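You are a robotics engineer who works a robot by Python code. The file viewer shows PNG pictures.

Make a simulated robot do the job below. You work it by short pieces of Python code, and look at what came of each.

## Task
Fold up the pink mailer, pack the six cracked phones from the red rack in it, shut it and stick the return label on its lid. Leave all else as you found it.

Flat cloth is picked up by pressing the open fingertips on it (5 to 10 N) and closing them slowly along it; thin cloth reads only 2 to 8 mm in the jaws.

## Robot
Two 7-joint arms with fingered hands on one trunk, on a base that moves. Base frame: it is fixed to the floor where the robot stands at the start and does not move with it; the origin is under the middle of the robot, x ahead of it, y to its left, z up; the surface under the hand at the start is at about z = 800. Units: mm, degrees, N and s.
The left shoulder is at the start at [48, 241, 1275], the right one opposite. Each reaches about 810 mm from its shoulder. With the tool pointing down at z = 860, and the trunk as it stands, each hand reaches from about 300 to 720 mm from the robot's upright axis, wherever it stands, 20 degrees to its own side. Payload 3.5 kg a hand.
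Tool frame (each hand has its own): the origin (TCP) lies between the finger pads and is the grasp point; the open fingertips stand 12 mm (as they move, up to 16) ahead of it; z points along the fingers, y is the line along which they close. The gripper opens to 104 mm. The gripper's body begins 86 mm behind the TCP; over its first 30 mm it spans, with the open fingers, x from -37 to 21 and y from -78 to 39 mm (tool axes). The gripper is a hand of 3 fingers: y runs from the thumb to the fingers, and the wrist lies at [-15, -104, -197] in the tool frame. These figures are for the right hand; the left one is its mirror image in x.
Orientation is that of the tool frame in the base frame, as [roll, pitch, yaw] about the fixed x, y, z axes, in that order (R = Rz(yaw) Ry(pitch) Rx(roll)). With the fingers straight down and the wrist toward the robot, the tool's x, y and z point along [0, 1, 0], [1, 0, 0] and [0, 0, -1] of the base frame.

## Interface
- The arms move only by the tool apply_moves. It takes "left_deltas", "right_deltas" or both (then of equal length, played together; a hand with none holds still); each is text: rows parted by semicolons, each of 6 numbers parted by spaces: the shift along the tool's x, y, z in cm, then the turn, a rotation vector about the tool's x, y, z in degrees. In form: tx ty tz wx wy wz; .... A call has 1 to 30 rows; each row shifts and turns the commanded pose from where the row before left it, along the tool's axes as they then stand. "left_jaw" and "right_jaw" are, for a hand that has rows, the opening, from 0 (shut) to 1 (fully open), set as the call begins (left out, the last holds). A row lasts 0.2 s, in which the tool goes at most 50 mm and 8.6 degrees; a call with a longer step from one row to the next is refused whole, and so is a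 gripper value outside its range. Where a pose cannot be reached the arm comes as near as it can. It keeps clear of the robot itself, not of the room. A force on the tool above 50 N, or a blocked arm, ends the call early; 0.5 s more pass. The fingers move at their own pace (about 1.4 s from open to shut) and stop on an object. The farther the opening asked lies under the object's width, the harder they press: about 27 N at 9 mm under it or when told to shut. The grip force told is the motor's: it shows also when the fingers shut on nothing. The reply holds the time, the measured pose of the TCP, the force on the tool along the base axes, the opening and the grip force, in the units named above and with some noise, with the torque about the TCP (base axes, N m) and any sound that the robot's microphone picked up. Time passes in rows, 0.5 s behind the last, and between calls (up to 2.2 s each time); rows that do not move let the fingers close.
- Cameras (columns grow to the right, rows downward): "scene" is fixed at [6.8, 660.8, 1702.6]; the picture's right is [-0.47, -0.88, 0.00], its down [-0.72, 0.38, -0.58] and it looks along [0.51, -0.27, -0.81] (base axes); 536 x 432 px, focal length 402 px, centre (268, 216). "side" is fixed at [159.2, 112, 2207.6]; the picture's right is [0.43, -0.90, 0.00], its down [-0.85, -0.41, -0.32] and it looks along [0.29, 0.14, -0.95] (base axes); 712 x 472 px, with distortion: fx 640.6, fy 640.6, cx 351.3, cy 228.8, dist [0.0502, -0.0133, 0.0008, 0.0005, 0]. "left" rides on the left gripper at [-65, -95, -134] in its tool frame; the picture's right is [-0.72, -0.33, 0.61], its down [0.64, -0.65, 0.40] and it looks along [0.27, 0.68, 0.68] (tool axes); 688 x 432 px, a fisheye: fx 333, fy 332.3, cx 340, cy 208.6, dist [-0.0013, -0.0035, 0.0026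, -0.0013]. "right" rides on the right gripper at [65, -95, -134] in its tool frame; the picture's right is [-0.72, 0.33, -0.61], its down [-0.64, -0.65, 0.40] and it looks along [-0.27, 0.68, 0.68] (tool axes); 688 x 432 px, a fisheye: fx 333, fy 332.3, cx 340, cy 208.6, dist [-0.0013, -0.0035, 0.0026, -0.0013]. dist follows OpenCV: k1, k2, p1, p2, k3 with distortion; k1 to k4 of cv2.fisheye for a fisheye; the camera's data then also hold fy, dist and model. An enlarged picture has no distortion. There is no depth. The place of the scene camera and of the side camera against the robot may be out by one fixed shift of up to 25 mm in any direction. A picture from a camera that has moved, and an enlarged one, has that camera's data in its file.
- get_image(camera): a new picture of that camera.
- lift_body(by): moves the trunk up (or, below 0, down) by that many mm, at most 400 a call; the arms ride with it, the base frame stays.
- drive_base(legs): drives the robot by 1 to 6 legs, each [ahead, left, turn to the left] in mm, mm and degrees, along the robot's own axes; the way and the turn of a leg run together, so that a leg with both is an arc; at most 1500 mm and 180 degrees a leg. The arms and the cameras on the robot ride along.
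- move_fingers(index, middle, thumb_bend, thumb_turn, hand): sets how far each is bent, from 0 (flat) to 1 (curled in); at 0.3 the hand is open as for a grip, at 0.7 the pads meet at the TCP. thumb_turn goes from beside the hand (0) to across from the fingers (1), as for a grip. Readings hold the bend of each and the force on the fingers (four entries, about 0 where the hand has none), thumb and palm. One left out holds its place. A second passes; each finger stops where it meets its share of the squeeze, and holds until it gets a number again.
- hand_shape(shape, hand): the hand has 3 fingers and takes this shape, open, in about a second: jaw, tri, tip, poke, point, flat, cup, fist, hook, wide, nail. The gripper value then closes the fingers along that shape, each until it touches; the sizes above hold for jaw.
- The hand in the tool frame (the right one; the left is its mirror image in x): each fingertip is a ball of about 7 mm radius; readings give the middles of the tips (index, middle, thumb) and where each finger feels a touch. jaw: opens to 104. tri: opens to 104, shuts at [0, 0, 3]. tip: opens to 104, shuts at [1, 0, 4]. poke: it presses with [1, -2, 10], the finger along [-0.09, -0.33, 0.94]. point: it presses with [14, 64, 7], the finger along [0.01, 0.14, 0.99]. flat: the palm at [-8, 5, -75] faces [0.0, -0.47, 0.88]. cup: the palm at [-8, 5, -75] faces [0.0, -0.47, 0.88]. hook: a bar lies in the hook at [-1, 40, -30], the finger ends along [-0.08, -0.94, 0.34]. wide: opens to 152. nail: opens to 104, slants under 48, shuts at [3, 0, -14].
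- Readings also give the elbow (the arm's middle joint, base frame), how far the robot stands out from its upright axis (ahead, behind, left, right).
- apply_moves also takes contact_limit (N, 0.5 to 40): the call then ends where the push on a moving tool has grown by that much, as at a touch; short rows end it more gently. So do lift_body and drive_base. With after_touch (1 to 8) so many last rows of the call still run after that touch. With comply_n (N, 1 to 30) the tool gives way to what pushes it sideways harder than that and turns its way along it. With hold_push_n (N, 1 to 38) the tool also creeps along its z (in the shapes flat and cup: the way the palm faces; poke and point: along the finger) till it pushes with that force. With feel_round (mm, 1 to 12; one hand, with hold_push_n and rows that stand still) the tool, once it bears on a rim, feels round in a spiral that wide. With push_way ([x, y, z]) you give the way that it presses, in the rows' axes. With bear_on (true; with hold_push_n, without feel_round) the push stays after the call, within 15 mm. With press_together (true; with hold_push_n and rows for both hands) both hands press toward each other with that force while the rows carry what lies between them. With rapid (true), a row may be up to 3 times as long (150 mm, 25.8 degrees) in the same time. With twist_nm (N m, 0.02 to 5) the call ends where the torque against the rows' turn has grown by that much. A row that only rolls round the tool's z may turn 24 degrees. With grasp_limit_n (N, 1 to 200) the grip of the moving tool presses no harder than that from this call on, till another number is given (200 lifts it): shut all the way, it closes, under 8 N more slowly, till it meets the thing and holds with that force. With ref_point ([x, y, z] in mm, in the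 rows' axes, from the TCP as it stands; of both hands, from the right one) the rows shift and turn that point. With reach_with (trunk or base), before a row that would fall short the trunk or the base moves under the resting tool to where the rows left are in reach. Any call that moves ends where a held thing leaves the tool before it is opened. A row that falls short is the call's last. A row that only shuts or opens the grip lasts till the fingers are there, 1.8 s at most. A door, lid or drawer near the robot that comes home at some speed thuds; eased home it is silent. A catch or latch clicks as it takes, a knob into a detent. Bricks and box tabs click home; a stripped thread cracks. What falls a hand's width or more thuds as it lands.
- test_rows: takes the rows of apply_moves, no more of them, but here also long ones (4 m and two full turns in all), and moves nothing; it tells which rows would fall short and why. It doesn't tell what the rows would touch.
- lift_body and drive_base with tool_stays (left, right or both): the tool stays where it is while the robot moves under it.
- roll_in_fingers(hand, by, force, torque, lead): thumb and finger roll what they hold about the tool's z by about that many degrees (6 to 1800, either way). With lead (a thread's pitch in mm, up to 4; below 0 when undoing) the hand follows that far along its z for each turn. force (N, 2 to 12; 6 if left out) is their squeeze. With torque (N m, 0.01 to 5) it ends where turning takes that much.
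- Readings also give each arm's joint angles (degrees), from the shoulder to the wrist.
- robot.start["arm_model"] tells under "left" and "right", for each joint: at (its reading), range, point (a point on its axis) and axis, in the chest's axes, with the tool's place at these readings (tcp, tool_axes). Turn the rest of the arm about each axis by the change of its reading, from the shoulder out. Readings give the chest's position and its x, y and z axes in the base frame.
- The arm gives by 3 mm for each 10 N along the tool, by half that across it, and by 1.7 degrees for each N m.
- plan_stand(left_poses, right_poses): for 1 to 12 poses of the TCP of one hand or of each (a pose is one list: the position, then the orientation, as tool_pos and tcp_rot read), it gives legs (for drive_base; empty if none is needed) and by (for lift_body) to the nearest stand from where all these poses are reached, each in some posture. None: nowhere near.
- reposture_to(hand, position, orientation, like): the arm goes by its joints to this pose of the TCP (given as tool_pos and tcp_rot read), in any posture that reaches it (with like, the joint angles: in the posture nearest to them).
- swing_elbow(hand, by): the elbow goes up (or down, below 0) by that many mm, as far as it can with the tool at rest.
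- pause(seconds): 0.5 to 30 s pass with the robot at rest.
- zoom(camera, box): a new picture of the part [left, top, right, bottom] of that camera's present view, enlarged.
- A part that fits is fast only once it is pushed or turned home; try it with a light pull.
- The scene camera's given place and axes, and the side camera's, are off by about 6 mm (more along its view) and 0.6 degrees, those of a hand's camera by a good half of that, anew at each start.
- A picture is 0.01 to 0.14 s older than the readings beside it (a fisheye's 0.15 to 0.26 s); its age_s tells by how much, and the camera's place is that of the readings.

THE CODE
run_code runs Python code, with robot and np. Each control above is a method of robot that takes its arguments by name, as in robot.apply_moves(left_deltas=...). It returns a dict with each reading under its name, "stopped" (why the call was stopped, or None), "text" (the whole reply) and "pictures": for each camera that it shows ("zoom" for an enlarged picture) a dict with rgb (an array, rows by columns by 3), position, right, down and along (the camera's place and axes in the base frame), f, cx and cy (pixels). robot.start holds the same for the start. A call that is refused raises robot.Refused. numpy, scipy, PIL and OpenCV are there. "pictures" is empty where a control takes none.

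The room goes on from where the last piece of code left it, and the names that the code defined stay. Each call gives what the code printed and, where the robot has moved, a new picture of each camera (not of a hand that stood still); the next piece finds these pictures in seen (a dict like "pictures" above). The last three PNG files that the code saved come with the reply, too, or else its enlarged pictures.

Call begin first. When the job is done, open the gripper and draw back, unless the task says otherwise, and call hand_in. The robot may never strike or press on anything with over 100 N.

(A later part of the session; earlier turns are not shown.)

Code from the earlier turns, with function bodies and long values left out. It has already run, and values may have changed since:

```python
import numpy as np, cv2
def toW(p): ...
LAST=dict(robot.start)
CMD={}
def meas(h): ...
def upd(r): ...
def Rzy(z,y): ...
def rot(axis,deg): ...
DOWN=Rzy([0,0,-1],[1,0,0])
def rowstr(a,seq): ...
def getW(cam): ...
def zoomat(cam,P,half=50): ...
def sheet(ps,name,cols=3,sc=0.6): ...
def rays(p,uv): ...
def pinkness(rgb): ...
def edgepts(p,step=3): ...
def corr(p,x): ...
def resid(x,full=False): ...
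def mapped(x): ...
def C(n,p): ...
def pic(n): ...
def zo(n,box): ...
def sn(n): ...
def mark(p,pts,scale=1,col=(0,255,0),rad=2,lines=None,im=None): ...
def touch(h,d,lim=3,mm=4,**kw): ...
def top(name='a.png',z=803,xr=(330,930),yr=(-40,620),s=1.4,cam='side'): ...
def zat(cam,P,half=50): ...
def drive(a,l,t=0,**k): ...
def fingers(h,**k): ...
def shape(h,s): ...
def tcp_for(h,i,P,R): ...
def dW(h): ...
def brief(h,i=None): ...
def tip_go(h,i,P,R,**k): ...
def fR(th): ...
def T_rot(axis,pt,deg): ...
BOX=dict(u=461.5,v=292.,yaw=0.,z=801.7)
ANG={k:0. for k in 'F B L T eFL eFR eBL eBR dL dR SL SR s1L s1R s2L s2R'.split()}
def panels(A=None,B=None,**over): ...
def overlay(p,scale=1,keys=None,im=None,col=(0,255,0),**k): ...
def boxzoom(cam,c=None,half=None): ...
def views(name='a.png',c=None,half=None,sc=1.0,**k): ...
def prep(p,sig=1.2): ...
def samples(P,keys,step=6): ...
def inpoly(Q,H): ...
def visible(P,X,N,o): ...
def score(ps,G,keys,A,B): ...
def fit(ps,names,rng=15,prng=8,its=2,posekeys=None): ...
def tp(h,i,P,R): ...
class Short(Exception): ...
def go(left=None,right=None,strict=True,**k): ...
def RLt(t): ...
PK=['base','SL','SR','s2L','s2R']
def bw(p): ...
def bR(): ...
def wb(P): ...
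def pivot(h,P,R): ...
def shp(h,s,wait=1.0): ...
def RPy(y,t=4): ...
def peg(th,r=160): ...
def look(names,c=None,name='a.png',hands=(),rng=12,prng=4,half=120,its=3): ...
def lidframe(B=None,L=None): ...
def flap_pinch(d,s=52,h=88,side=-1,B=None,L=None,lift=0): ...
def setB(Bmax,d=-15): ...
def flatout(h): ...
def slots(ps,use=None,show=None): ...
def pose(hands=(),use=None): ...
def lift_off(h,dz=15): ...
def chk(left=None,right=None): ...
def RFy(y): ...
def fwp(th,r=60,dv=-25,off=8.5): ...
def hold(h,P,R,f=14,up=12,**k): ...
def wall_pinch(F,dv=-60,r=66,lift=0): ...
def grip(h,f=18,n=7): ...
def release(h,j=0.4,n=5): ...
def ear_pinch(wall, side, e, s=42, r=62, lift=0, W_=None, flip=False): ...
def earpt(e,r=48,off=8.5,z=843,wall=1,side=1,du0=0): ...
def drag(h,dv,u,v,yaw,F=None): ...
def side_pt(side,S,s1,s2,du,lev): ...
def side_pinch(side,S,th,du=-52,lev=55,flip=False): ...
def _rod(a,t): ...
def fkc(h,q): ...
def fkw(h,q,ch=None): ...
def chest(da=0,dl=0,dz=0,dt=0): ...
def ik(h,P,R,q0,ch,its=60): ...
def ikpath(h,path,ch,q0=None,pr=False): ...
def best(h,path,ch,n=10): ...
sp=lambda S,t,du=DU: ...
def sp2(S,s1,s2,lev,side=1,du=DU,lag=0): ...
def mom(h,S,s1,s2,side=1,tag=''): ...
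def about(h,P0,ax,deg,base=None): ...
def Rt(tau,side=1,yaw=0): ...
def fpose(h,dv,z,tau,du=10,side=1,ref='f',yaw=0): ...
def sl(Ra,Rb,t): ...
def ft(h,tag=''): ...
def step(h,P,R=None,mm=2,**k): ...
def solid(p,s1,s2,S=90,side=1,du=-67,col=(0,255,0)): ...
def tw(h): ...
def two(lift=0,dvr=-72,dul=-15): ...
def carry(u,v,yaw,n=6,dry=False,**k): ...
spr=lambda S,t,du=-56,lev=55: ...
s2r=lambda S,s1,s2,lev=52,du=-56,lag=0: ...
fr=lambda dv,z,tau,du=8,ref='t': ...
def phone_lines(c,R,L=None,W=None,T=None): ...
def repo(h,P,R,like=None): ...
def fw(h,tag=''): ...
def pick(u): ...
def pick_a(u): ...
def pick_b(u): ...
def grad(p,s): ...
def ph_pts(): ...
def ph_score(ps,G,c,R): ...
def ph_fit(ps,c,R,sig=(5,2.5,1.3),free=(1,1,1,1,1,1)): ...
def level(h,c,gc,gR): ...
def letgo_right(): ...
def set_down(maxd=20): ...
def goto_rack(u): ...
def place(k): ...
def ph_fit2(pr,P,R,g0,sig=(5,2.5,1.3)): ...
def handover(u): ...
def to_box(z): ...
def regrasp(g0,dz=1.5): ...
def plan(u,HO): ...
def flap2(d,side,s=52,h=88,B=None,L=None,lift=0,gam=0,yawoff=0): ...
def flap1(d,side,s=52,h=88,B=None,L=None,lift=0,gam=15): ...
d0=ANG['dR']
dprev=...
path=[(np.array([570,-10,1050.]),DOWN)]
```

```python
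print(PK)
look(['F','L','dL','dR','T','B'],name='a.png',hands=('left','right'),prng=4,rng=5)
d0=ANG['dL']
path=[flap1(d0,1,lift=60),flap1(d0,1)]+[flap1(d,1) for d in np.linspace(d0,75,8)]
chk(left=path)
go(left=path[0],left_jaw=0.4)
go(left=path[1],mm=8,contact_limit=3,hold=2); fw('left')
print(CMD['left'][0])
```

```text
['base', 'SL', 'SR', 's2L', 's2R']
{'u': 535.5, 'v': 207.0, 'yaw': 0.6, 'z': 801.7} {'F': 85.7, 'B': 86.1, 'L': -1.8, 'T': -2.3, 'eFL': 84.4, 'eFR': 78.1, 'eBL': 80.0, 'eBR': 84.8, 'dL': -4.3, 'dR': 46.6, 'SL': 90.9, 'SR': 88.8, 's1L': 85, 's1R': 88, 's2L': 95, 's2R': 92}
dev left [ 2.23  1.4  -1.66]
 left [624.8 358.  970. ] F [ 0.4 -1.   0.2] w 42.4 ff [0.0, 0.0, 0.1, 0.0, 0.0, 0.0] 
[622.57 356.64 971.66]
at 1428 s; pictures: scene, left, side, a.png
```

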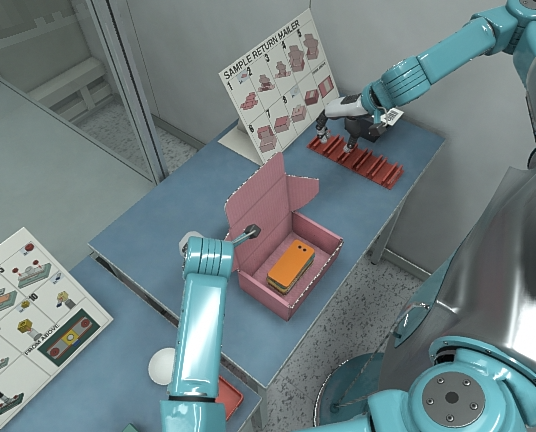

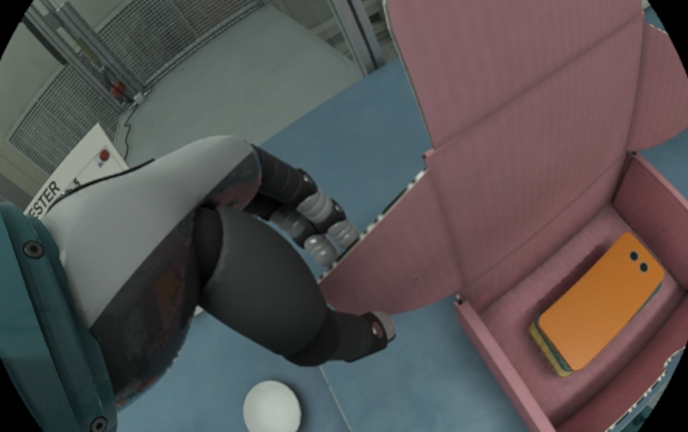

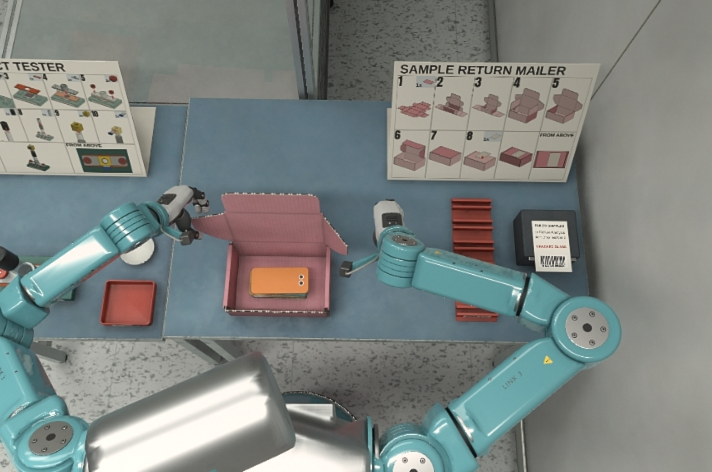

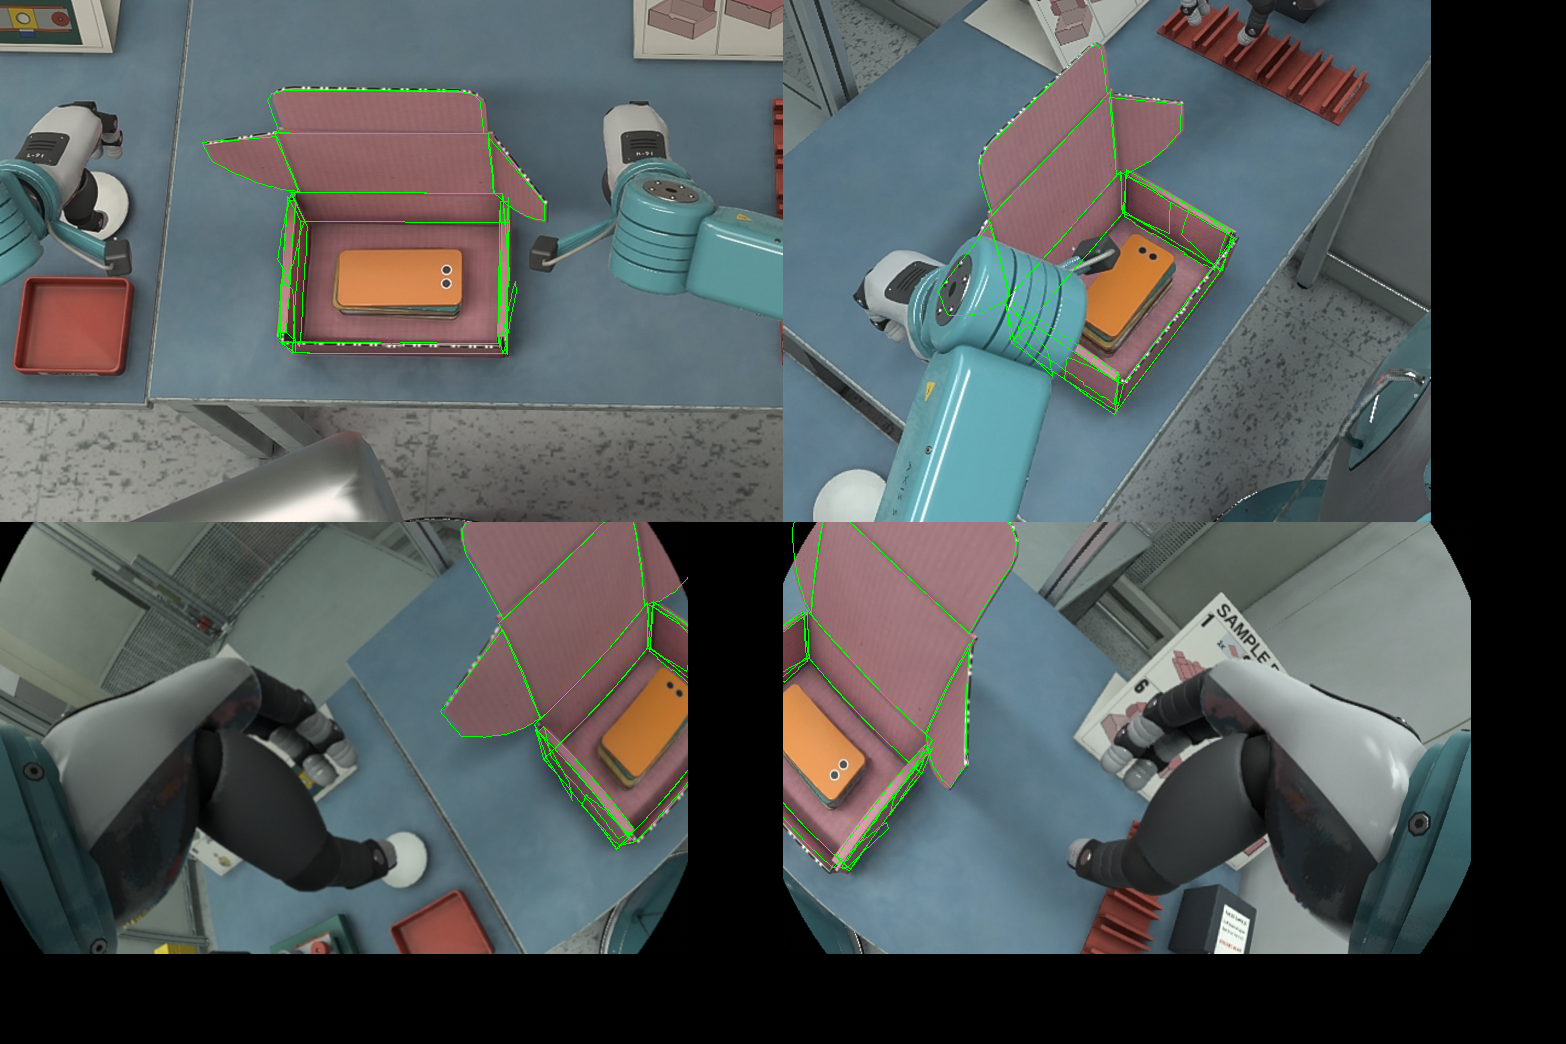

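```python
grip('left',20,6); fw('left'); print(LAST['left_touch'])
dprev=d0
for d in (20,40,60,75):
    dd=np.linspace(dprev,d,4)[1:]
    r=go(left=[flap1(x,1) for x in dd],mm=6,dg=4,hold=1,auto=False,quiet=True); fw('left',d); dprev=d
    if r['stopped']: break
if not r['stopped']:
    go(left=[flap1(x,1) for x in (65,55,44)],mm=6,dg=4,hold=1,auto=False,quiet=True); fw('left')
    release('left',0.4,5); fw('left')
    go(left=flap1(44,1,lift=70),mm=10)
    path=[(np.array([570,424,1050.]),DOWN)]
    chk(left=path); go(left=path,hold=2)
    ANG['dL']=44
    look(['F','L','dL','dR','T','B'],name='a.png',hands=('left','right'),prng=4,rng=8)
```

```text
dev left [ 2.37  1.22 -1.56]
grip left 0.0 [14.5, 3.9, 0.1, 0.0, 18.0, 0.1]
 left [624.9 357.9 970.1] F [ 0.  -0.4  0. ] w 0.0 ff [14.5, 3.9, 0.1, 0.0, 18.0, 0.1] 
[[-5.9, -0.9, 4.2], [11.1, -1.5, 1.9], [0.1, -3.9, 3.5]]
20 left [603.7 353.1 972.2] F [ 0.6  2.3 -1.4] w 0.0 ff [12.1, 6.6, 0.0, 0.0, 17.0, 0.1] 
40 left [587.  344.8 974.4] F [ 0.7  0.2 -3.4] w 0.0 ff [11.6, 7.6, 0.0, 0.0, 18.0, 0.1] 
60 left [574.9 330.6 973.7] F [ 0.2  1.4 -2.6] w 0.0 ff [11.8, 7.7, 0.0, 0.0, 18.1, 0.0] 
75 left [569.4 318.2 977.2] F [-1.   1.1  0.7] w 0.0 ff [11.1, 9.3, 0.1, 0.0, 20.2, 0.0] 
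 left [583.8 340.9 975.2] F [-0.4 -1.4 -2.8] w 0.0 ff [12.6, 7.2, 0.1, 0.0, 20.0, 0.0] 
 left [583.3 341.  975. ] F [-0.  -0.1  0.5] w 41.9 ff [0.0, 0.1, 0.1, 0.0, 0.1, 0.1] 
{'u': 535.5, 'v': 207.0, 'yaw': 0.6, 'z': 801.7} {'F': 81.8, 'B': 86.5, 'L': 0.0, 'T': -4.8, 'eFL': 84.4, 'eFR': 78.1, 'eBL': 80.0, 'eBR': 84.8, 'dL': 45.4, 'dR': 45.6, 'SL': 90.9, 'SR': 88.8, 's1L': 85, 's1R': 88, 's2L': 95, 's2R': 92}
at 1448 s; pictures: scene, left, side, a.png
```

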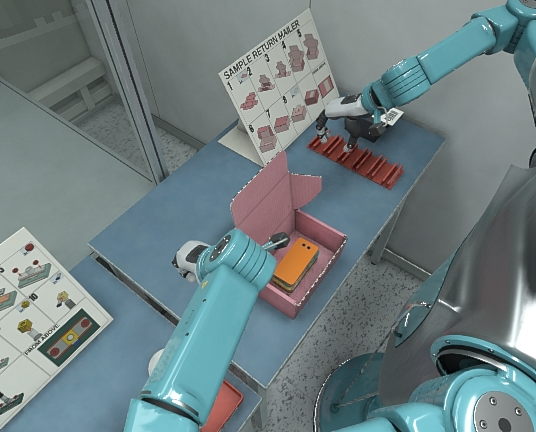

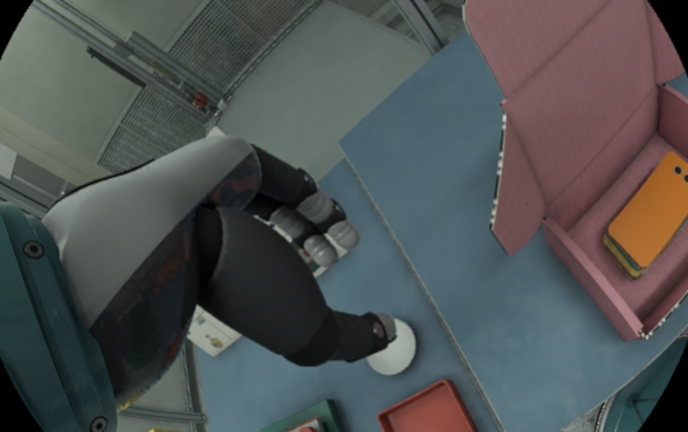

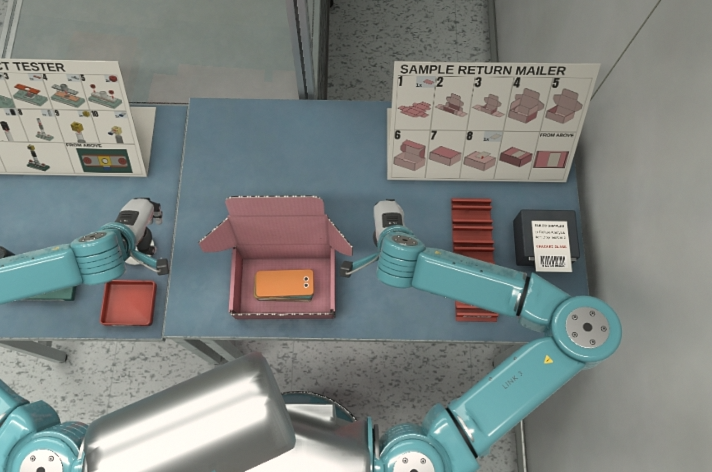

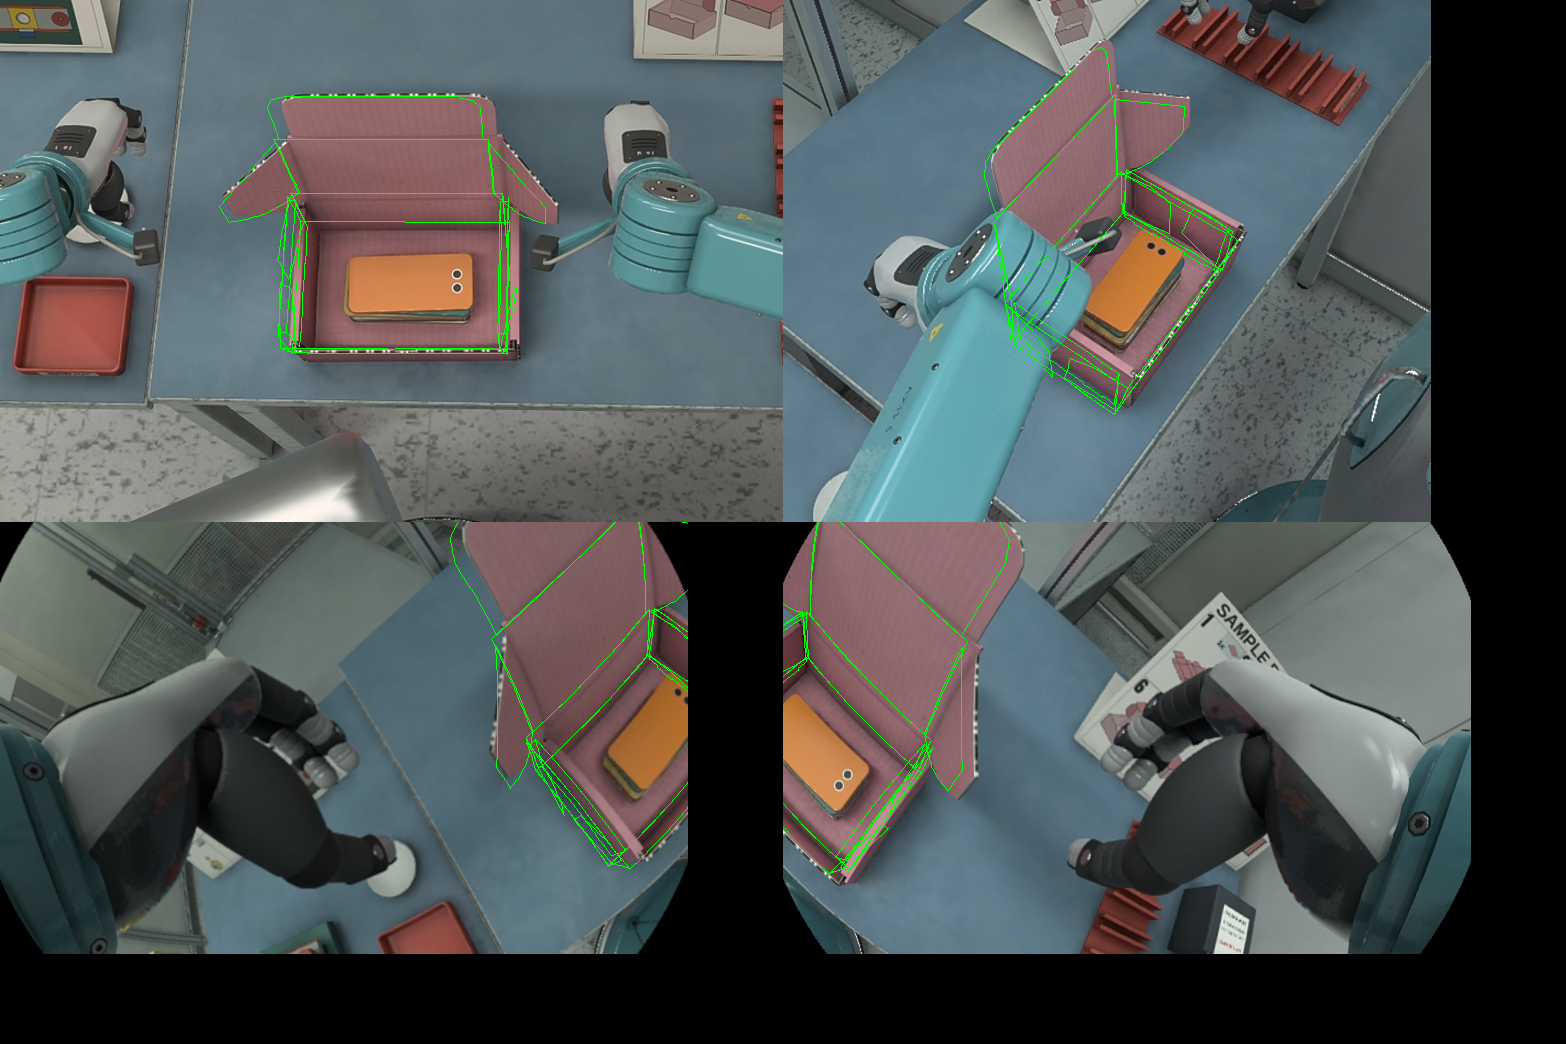

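```python
BOX.update(u=529,v=195,yaw=0.5); ANG.update(F=87,B=86,L=-2,T=-2,dL=45,dR=46)
look(['u','v','yaw','F','B','L','dL','dR','T'],name='a.png',hands=('left','right'),prng=5,rng=6)
```

```text
{'u': 527.5, 'v': 195.6, 'yaw': 1.2, 'z': 801.7} {'F': 87.2, 'B': 85.0, 'L': -1.8, 'T': -0.6, 'eFL': 84.4, 'eFR': 78.1, 'eBL': 80.0, 'eBR': 84.8, 'dL': 35.6, 'dR': 47.1, 'SL': 90.9, 'SR': 88.8, 's1L': 85, 's1R': 88, 's2L': 95, 's2R': 92}
at 1448 s; pictures: a.png
```

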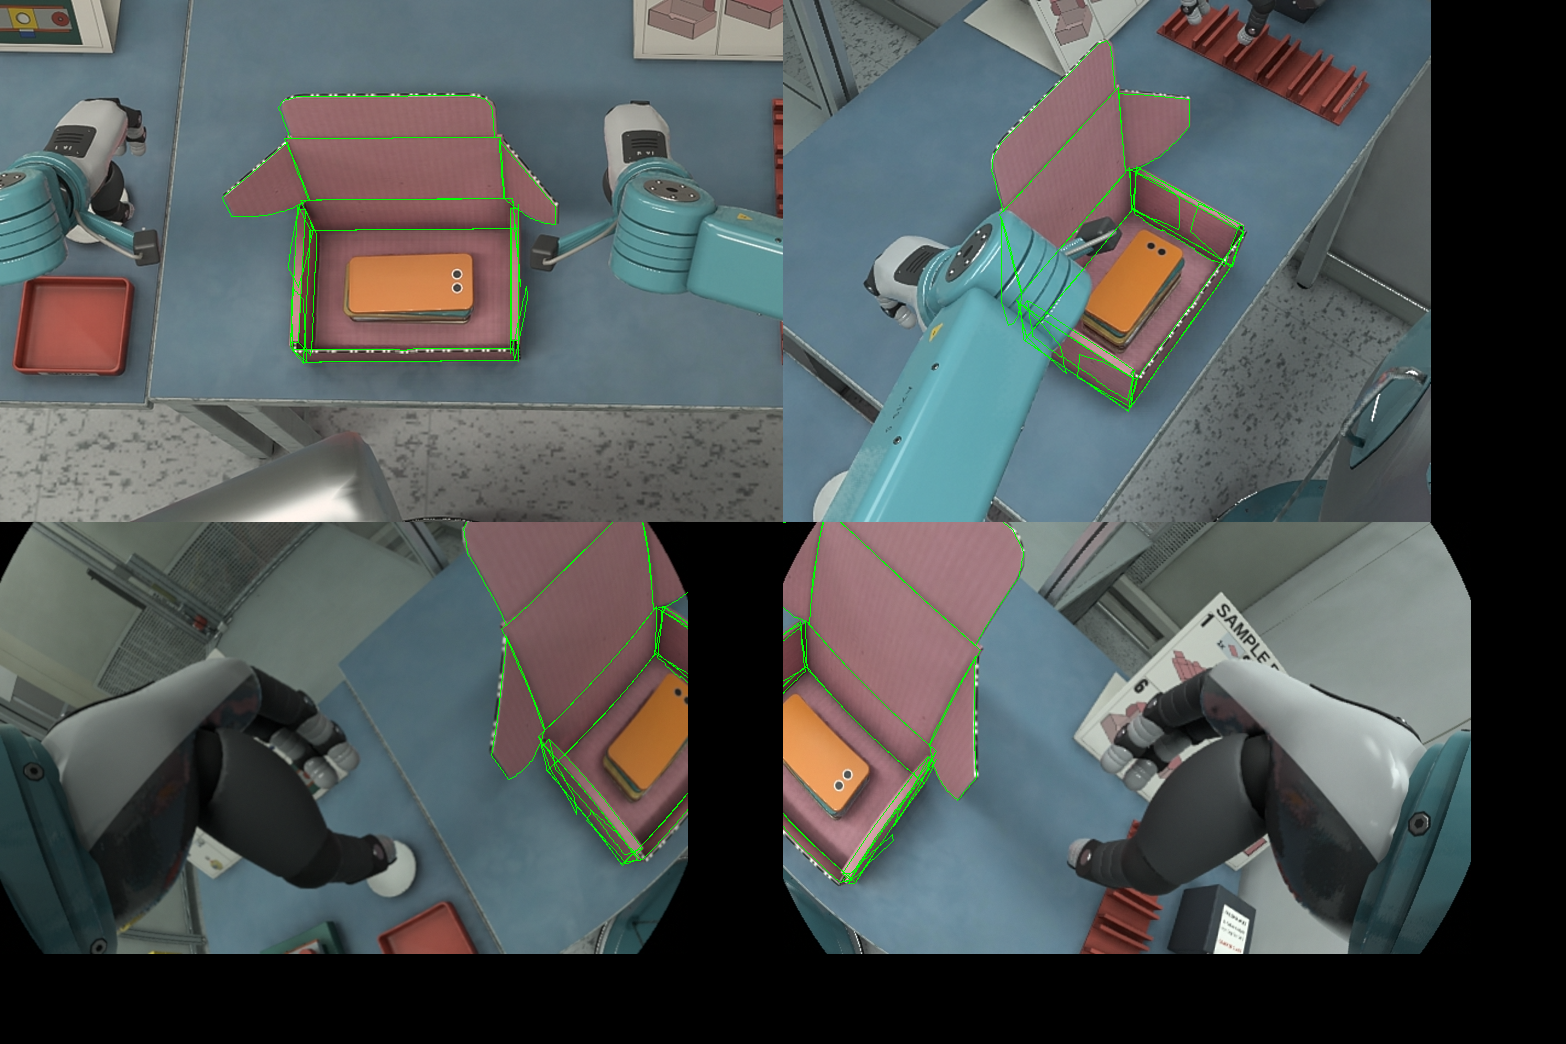

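```python
def tuck_pinch(T,dv=-25,r=60,B=None,L=None,lift=0,off=0):
    o,up,back,lf=lidframe(B,L); t=np.radians(T)
    d=up*np.cos(t)-back*np.sin(t); n=back*np.cos(t)+up*np.sin(t)
    R=Rzy(-d,n); R=rot(lf,off)@R
    return (o+up*136+lf*dv+r*d-R[:,2]*lift,R)
T0=ANG['T']
P,R=tuck_pinch(T0,lift=50); print(P,R)
path=[(np.array([570,-10,1135.]),DOWN),(P,R),tuck_pinch(T0)]+[tuck_pinch(t) for t in np.linspace(T0,96,8)]
E,M,qs=ikpath('right',path,chest(),pr=True)
chk(right=path)
go(right=path[:2],right_jaw=0.4)
go(right=path[2],mm=8,contact_limit=3,hold=2); fw('right'); print(CMD['right'][0])
```

```text
[ 635.41  172.93 1128.52] [[-0.02  0.99 -0.13]
 [ 1.    0.02 -0.  ]
 [-0.   -0.13 -0.99]]
[108.  59. -88. 128.  68. -83.  70.] 0.0 16.0 elb [ 346. -276. 1297.]
[109.  19. -92.  94.  74. -83.  75.] 0.0 32.0 elb [ 457. -105. 1325.]
[104.  20. -95.  98.  69. -80.  79.] 0.0 35.0 elb [ 460. -109. 1299.]
[104.  20. -95.  98.  69. -80.  79.] 0.0 35.0 elb [ 460. -109. 1299.]
[103.  23. -97. 113.  51. -84.  93.] 0.0 31.0 elb [ 458. -122. 1292.]
[ 98.  23. -99. 124.  31. -94. 102.] 0.0 20.0 elb [ 459. -123. 1264.]
[  49.   18.  -67.  130.  -18. -101.   63.] 0.1 14.0 elb [ 384.  -99. 1053.]
[ 16.   9. -53. 130. -50. -72.  47.] 0.0 14.0 elb [246. -54. 964.]
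[ 10.  13. -56. 123. -73. -60.  67.] 0.0 21.0 elb [214. -79. 961.]
[ 12.  17. -61. 112. -96. -61.  91.] 0.0 32.0 elb [217. -96. 964.]
[  20.   18.  -71.   96. -110.  -76.  108.] 0.0 39.0 elb [ 255. -100.  974.]
dev right [-1.18  4.07 -0.32]
 right [ 630.3  172.  1079.1] F [-0.5 -0.2  0.8] w 41.1 ff [0.1, 0.0, 0.0, 0.0, 0.0, 0.0] 
[ 628.97  172.79 1078.94]
at 1453 s; pictures: scene, right, side
```

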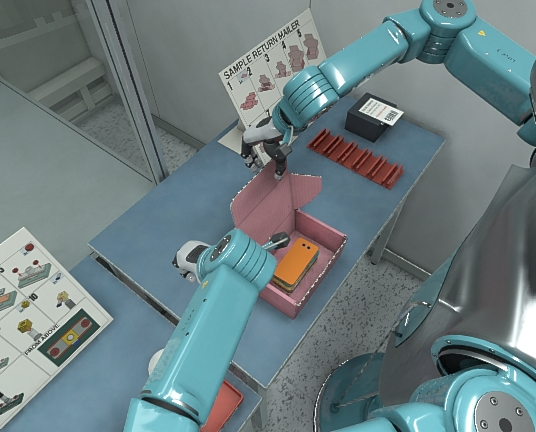

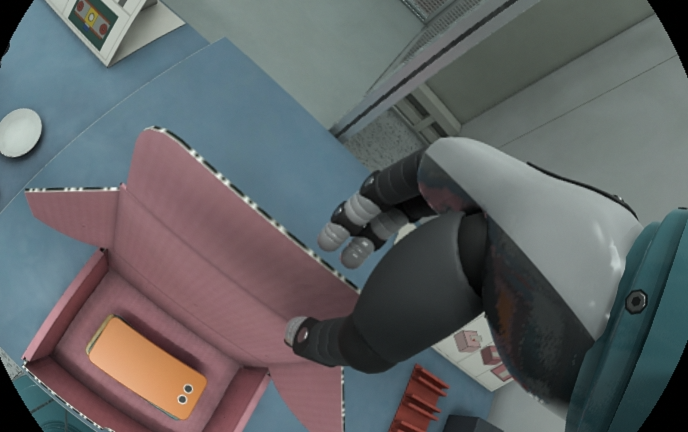

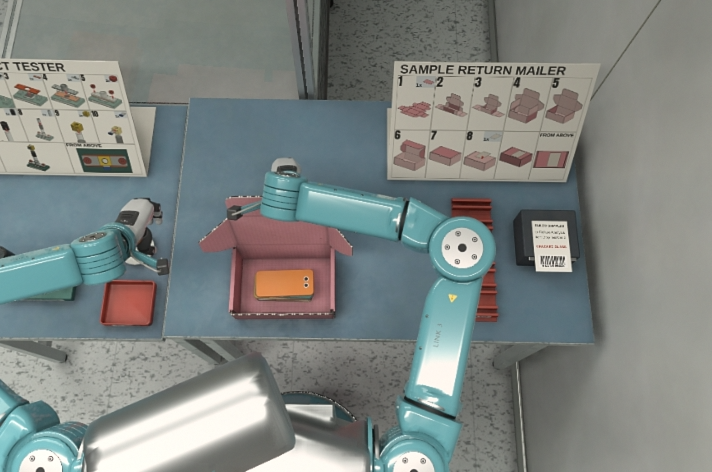

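```python
grip('right',25,6); fw('right'); print(LAST['right_touch'])
tp=T0
for t in (15,30,45):
    r=go(right=[tuck_pinch(x) for x in np.linspace(tp,t,4)[1:]],mm=5,dg=4,hold=1,auto=False,quiet=True); fw('right',t); tp=t
    print(CMD['right'][0]-meas('right')[0],LAST['right_touch'])
    if r['stopped']: break
ANG['T']=40
look(['u','v','B','L','T'],name='a.png',hands=('left','right'),prng=3,rng=12)
```

```text
grip right 0.0 [16.5, 7.3, 0.0, 0.1, 23.5, 0.0]
 right [ 630.4  172.  1078.7] F [-0.3 -0.5 -0.3] w 0.0 ff [16.5, 7.3, 0.0, 0.1, 23.5, 0.0] 
[[5.9, -0.5, 4.4], [-10.7, -0.6, 3.1], [0.5, -4.3, 1.9]]
15 right [ 615.   171.6 1079.4] F [0.4 1.1 3.9] w 0.0 ff [16.7, 8.1, 0.0, 0.1, 24.7, 0.0] 
[-2.31  0.87 -0.58] [[5.9, -0.9, 3.9], [-10.4, -1.2, 2.8], [0.0, -3.9, 4.0]]
30 right [ 597.6  169.9 1080.1] F [-0.3  1.1  9.3] w 0.0 ff [19.1, 9.0, 0.0, 0.0, 27.1, 0.1] 
[ 0.01  2.2  -5.52] [[5.6, -0.4, 3.1], [-11.2, 0.4, 2.7], [0.2, -3.3, 3.3]]
45 right [ 584.2  169.7 1073.7] F [-1.7  0.9 12.5] w 0.0 ff [19.4, 10.0, 0.0, 0.0, 24.9, 0.1] 
[-0.03  2.11 -7.12] [[7.7, 0.5, 4.1], [-10.7, 0.2, 2.0], [0.4, -2.8, 3.6]]
{'u': 528.6, 'v': 194.7, 'yaw': 1.2, 'z': 801.7} {'F': 87.2, 'B': 87.4, 'L': -1.8, 'T': 32.8, 'eFL': 84.4, 'eFR': 78.1, 'eBL': 80.0, 'eBR': 84.8, 'dL': 35.6, 'dR': 47.1, 'SL': 90.9, 'SR': 88.8, 's1L': 85, 's1R': 88, 's2L': 95, 's2R': 92}
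at 1461 s; pictures: scene, right, side, a.png
```

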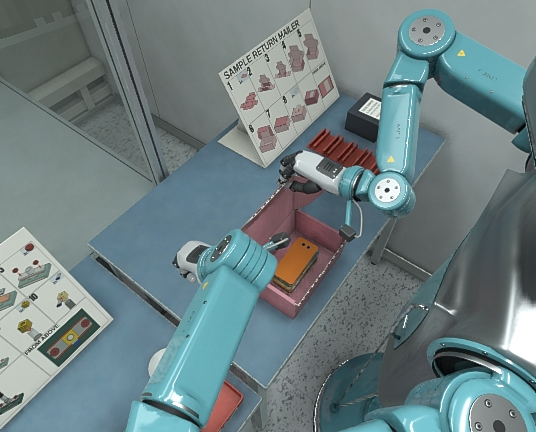

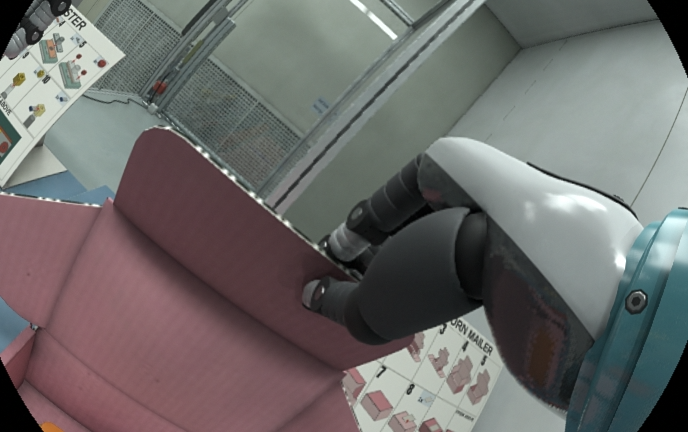

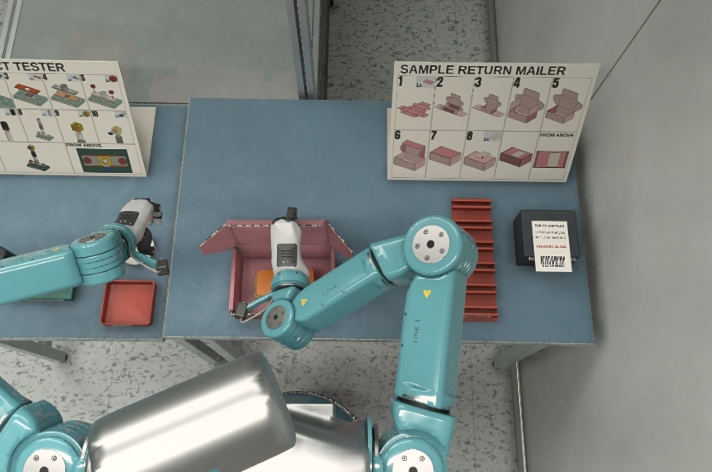

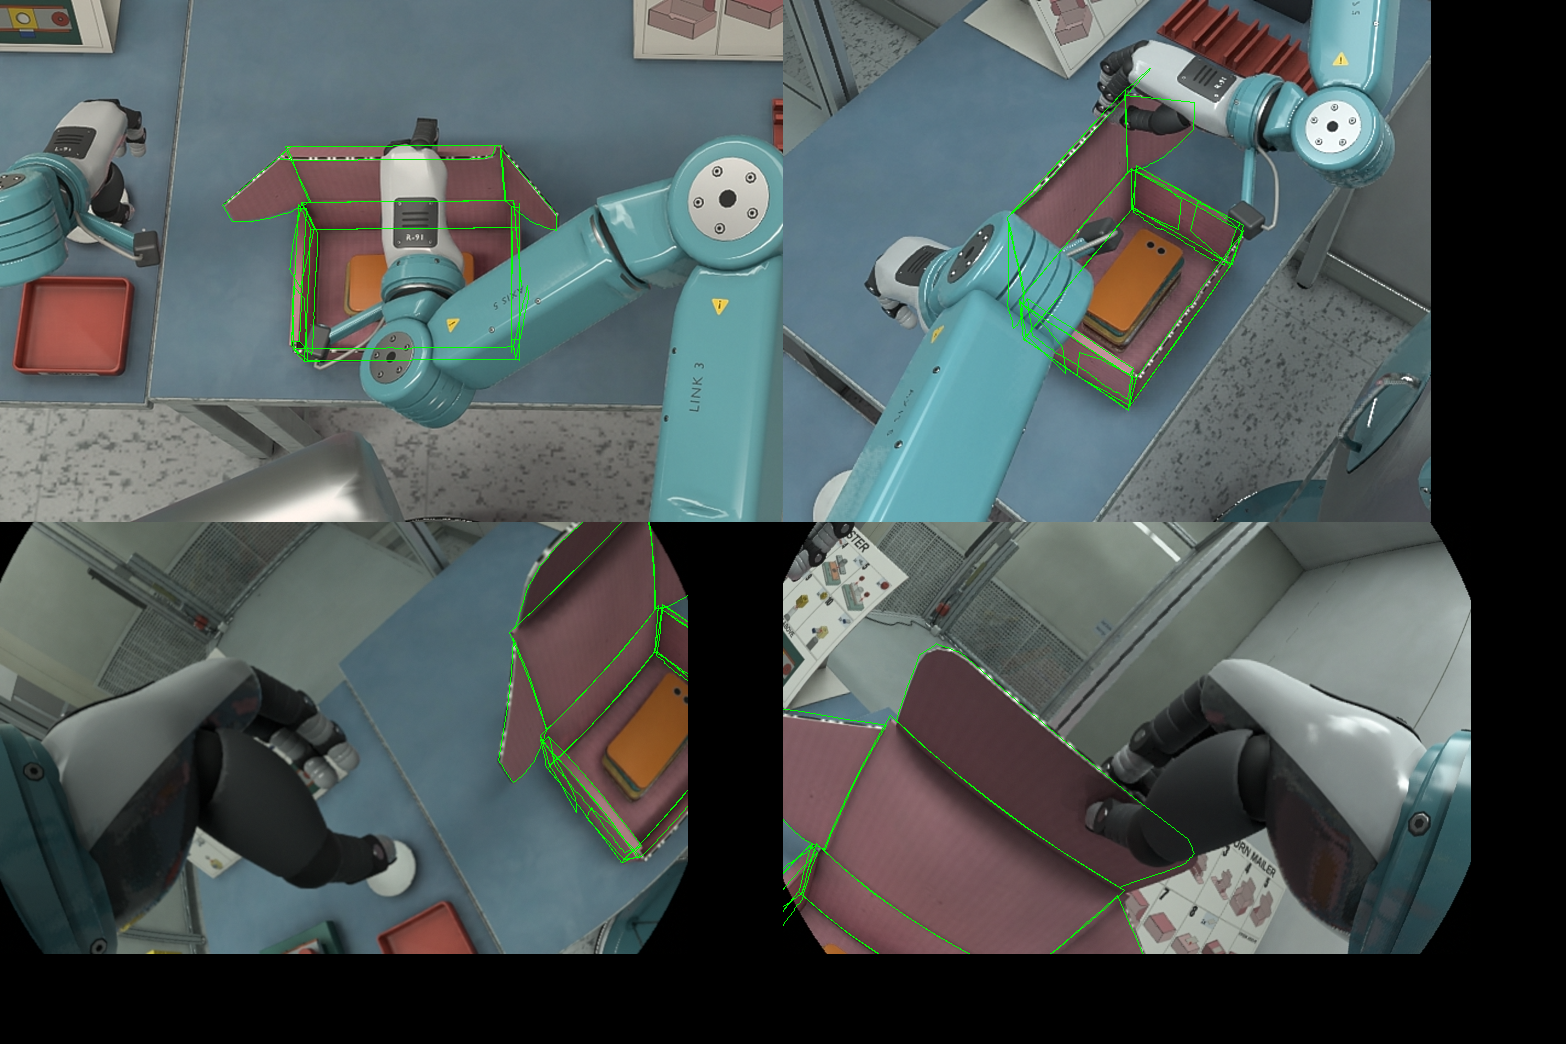

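```python
ANG.update(B=86,L=-1.8)
chk(right=[tuck_pinch(x) for x in np.linspace(45,98,8)[1:]])
for t in (60,75,88,97):
    r=go(right=[tuck_pinch(x) for x in np.linspace(tp,t,4)[1:]],mm=4,dg=3,hold=2,auto=False,quiet=True); fw('right',t); tp=t
    print(CMD['right'][0]-meas('right')[0],LAST['right_joint angles'])
    if r['stopped']: break
ANG['T']=92
look(['u','v','B','L','T'],name='a.png',hands=('left','right'),prng=3,rng=10)
```

```text
60 right [ 570.7  169.8 1057.9] F [-1.4  2.1  5.8] w 0.0 ff [17.3, 9.6, 0.0, 0.0, 22.9, 0.0] 
[-0.72  0.85 -3.  ] [118.5, -17.6, -147.0, 128.9, 27.7, -115.3, 166.1]
Traceback (most recent call last):
  File "code182", line 4, in <module>
    r=go(right=[tuck_pinch(x) for x in np.linspace(tp,t,4)[1:]],mm=4,dg=3,hold=2,auto=False,quiet=True); fw('right',t); tp=t
  File "code47", line 8, in go
    if strict: raise Short(r['text'][-400:])
               ^^^^^^^^^^^^^^^^^^^^^^^^^^^^^
Short: oint 3, 6 at its end (1 is at the shoulder); short by 3.0 mm and 2.0 degrees)
right joints allow a turn about the tool's z of: [0.0, -130.0]
trunk travel left (down, up): [-347.0, 407.0]
robot x, y, heading: [27.5, 240.7, 24.8]
stands out: [513.0, 240.0, 550.0, 306.0]
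chest position: [50.8, 254.0, 1253.7]
chest axes: [[0.9056, 0.4141, -0.0922], [-0.4159, 0.9094, -0.0002], [0.0838, 0.0385, 0.9957]]
at 1464 s; pictures: scene, right, side
```

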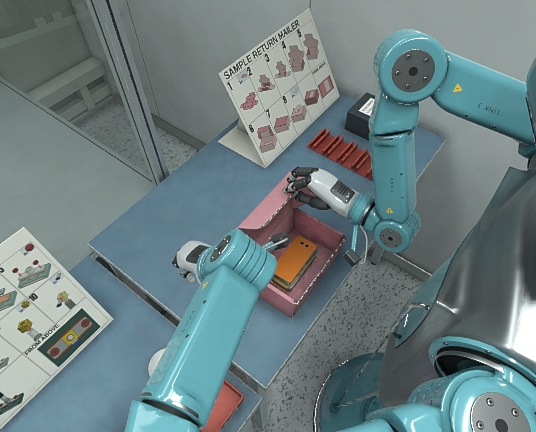

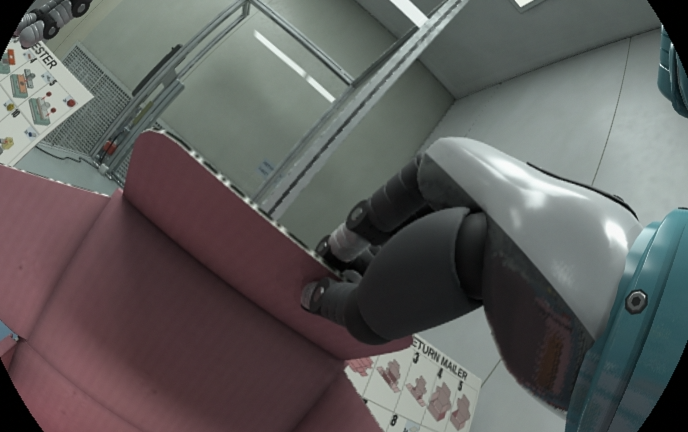

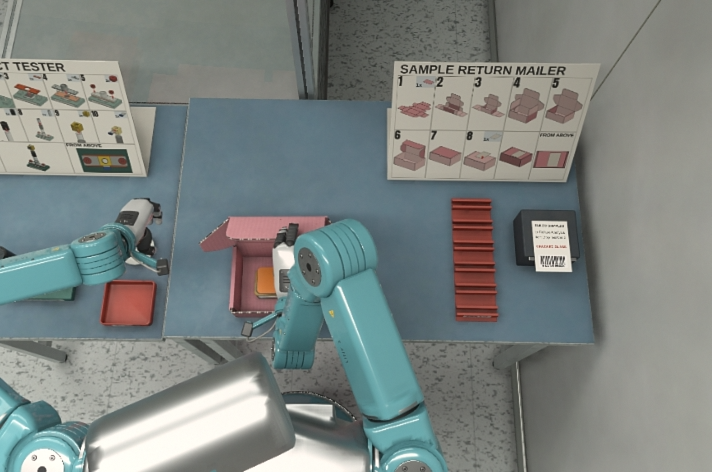

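```python
fw('right'); print(LAST['right_joint angles'],LAST['right_touch'])
Rk=tuck_pinch(58)[1]
path=[(tuck_pinch(x)[0],Rk) for x in np.linspace(66,97,6)]
try: chk(right=path); print('ok')
except Short as e: print(e)
E,M,qs=ikpath('right',path,chest(),pr=True)
```

```text
right [ 572.3  168.9 1057.4] F [-0.4  0.8  4.3] w 0.0 ff [17.1, 9.1, 0.0, 0.1, 23.2, 0.0] 
[118.6, -17.6, -146.7, 128.8, 27.9, -115.1, 165.8] [[7.0, -1.7, 4.3], [-12.4, -1.1, 4.6], [-0.2, -3.9, 1.7]]
right hand would fall short: row 4, 6 (row 4: joint 3, 6 at its end (1 is at the shoulder); short by 8.0 mm and 0.0 degrees; another posture of the arm reaches the last pose; with reach_with the robot looks for a place from which the rows are in reach)
[ 16.  13. -58. 129. -57. -71.  55.] 0.0 15.0 elb [243. -76. 961.]
[ 12.  11. -55. 129. -59. -67.  54.] 0.0 15.0 elb [223. -68. 956.]
[ 11.  12. -55. 128. -60. -66.  55.] 0.0 16.0 elb [218. -69. 955.]
[ 10.  12. -55. 128. -61. -65.  56.] 0.0 16.0 elb [214. -71. 955.]
[ 10.  12. -55. 127. -62. -64.  57.] 0.0 17.0 elb [210. -73. 954.]
[  9.  13. -55. 126. -63. -64.  59.] 0.0 18.0 elb [207. -74. 954.]
at 1464 s; pictures: scene, side
```

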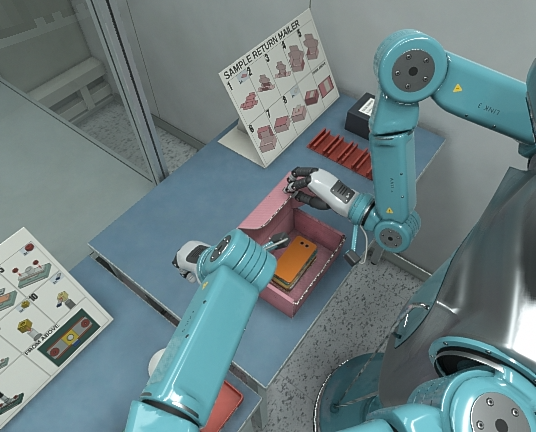

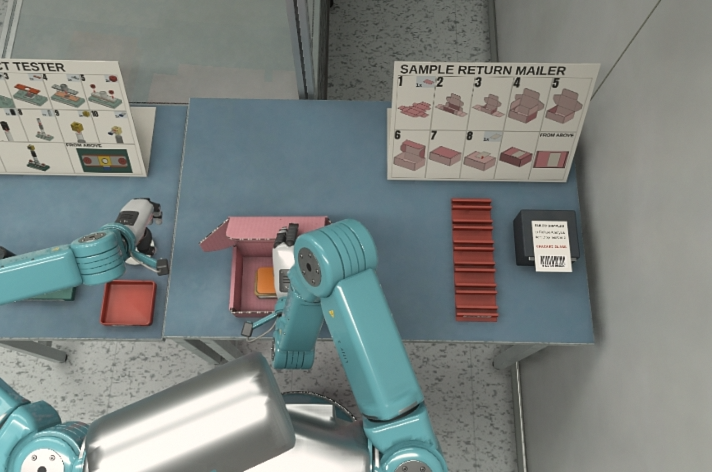

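```python
go(right=[tuck_pinch(x) for x in (55,48,42)],mm=4,dg=3,hold=2,auto=False,quiet=True); fw('right'); print(LAST['right_joint angles'])
for k in range(2):
    r=upd(robot.swing_elbow(hand='right',by=-150)); fw('right'); print(LAST['right_joint angles'],toW(LAST['right_elbow']),r['text'][:200])
```

```text
right [ 583.2  170.6 1068.7] F [-0.1 -1.2  2.8] w 0.0 ff [17.4, 8.7, 0.1, 0.1, 23.9, 0.0] 
[122.5, 2.0, -132.1, 131.2, 29.2, -96.2, 143.4]
 right [ 582.6  172.1 1067.9] F [ 0.7 -1.8  3.6] w 0.0 ff [16.9, 8.7, 0.0, 0.0, 23.7, 0.1] 
[91.8, 19.6, -105.9, 131.4, 7.6, -107.6, 106.9] [ 465.72 -107.35 1223.8 ] clock: 1467.0
left_tool_pos: [339.8, 623.3, 1050.6]
left_tcp_rot: [-179.8, 0.0, 115.1]
left_force: [-0.3, -1.4, 0.0]
left_torque: [0.0, 0.01, -0.02]
left_gripper_width: 41.9
left_gripper_force: 0.0
le
 right [ 582.5  172.3 1067.6] F [ 0.3 -2.5  3.1] w 0.0 ff [16.7, 8.9, 0.0, 0.0, 23.7, 0.0] 
[57.7, 20.4, -76.6, 131.1, -15.9, -104.8, 72.0] [ 407.86 -111.46 1081.  ] clock: 1468.2
left_tool_pos: [339.9, 623.0, 1051.2]
left_tcp_rot: [-179.8, 0.0, 115.1]
left_force: [0.2, -0.2, 0.5]
left_torque: [0.0, -0.02, -0.01]
left_gripper_width: 41.9
left_gripper_force: 0.1
le
at 1468 s; pictures: scene, right, side
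```

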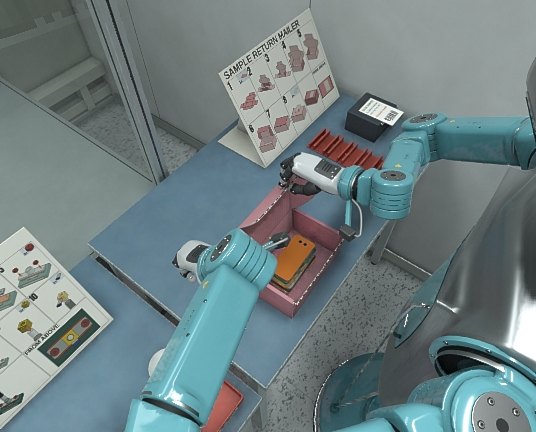

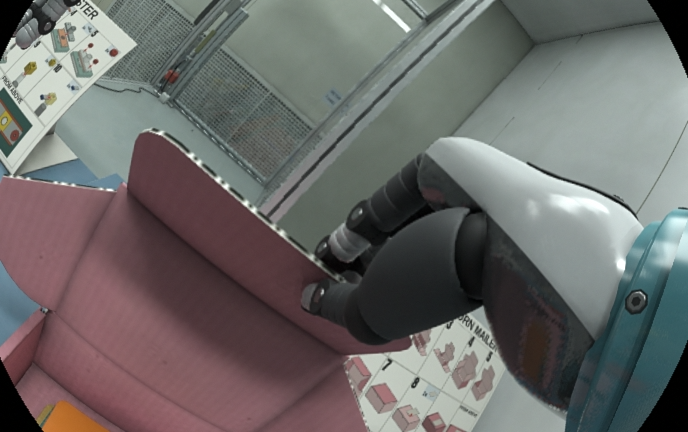

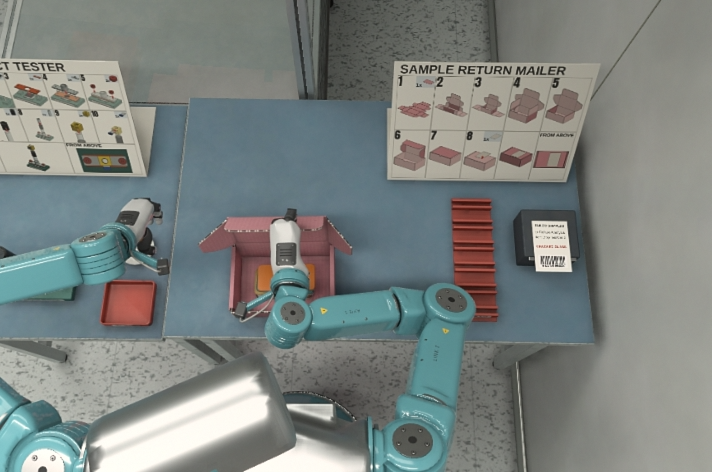

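```python
r=upd(robot.swing_elbow(hand='right',by=-50)); print(LAST['right_joint angles'])
tp=42
chk(right=[tuck_pinch(x) for x in np.linspace(42,98,8)[1:]])
for t in (60,75,88,96):
    r=go(right=[tuck_pinch(x) for x in np.linspace(tp,t,4)[1:]],mm=4,dg=3,hold=2,auto=False,quiet=True); fw('right',t); tp=t
    print(CMD['right'][0]-meas('right')[0],LAST['right_joint angles'])
    if r['stopped']: break
ANG['T']=92
look(['u','v','yaw','B','L','T'],name='a.png',hands=('left','right'),prng=4,rng=10)
```

```text
[44.0, 15.8, -64.8, 131.1, -24.4, -99.6, 58.0]
60 right [ 568.5  171.9 1055.7] F [-1.3 -3.   5.5] w 0.0 ff [17.6, 10.6, 0.0, 0.1, 23.6, 0.1] 
[ 1.49 -1.28 -0.8 ] [38.1, 21.6, -77.4, 128.6, -51.8, -89.1, 69.6]
75 right [ 561.   171.7 1042.2] F [-0.4 -2.2  4.5] w 0.0 ff [17.7, 10.5, 0.0, 0.0, 23.2, 0.0] 
[ 1.63 -1.29 -1.09] [36.0, 23.7, -85.5, 118.9, -73.6, -85.8, 84.4]
88 right [ 556.7  170.9 1027.7] F [-1.4 -2.5  3.9] w 0.0 ff [17.2, 8.0, 0.0, 0.0, 21.3, 0.1] 
[ 2.5  -0.56  0.24] [35.2, 22.5, -89.5, 106.3, -89.8, -88.0, 97.1]
96 right [ 555.9  173.9 1019.3] F [-1.1 -2.6  3.9] w 0.0 ff [17.3, 8.1, 0.1, 0.0, 21.7, 0.1] 
[ 2.79 -3.5   0.29] [35.2, 20.5, -91.1, 96.5, -98.0, -91.5, 104.8]
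{'u': 534.7, 'v': 197.4, 'yaw': 2.0, 'z': 801.7} {'F': 87.2, 'B': 87.3, 'L': -1.5, 'T': 96.1, 'eFL': 84.4, 'eFR': 78.1, 'eBL': 80.0, 'eBR': 84.8, 'dL': 35.6, 'dR': 47.1, 'SL': 90.9, 'SR': 88.8, 's1L': 85, 's1R': 88, 's2L': 95, 's2R': 92}
at 1476 s; pictures: scene, right, side, a.png
```

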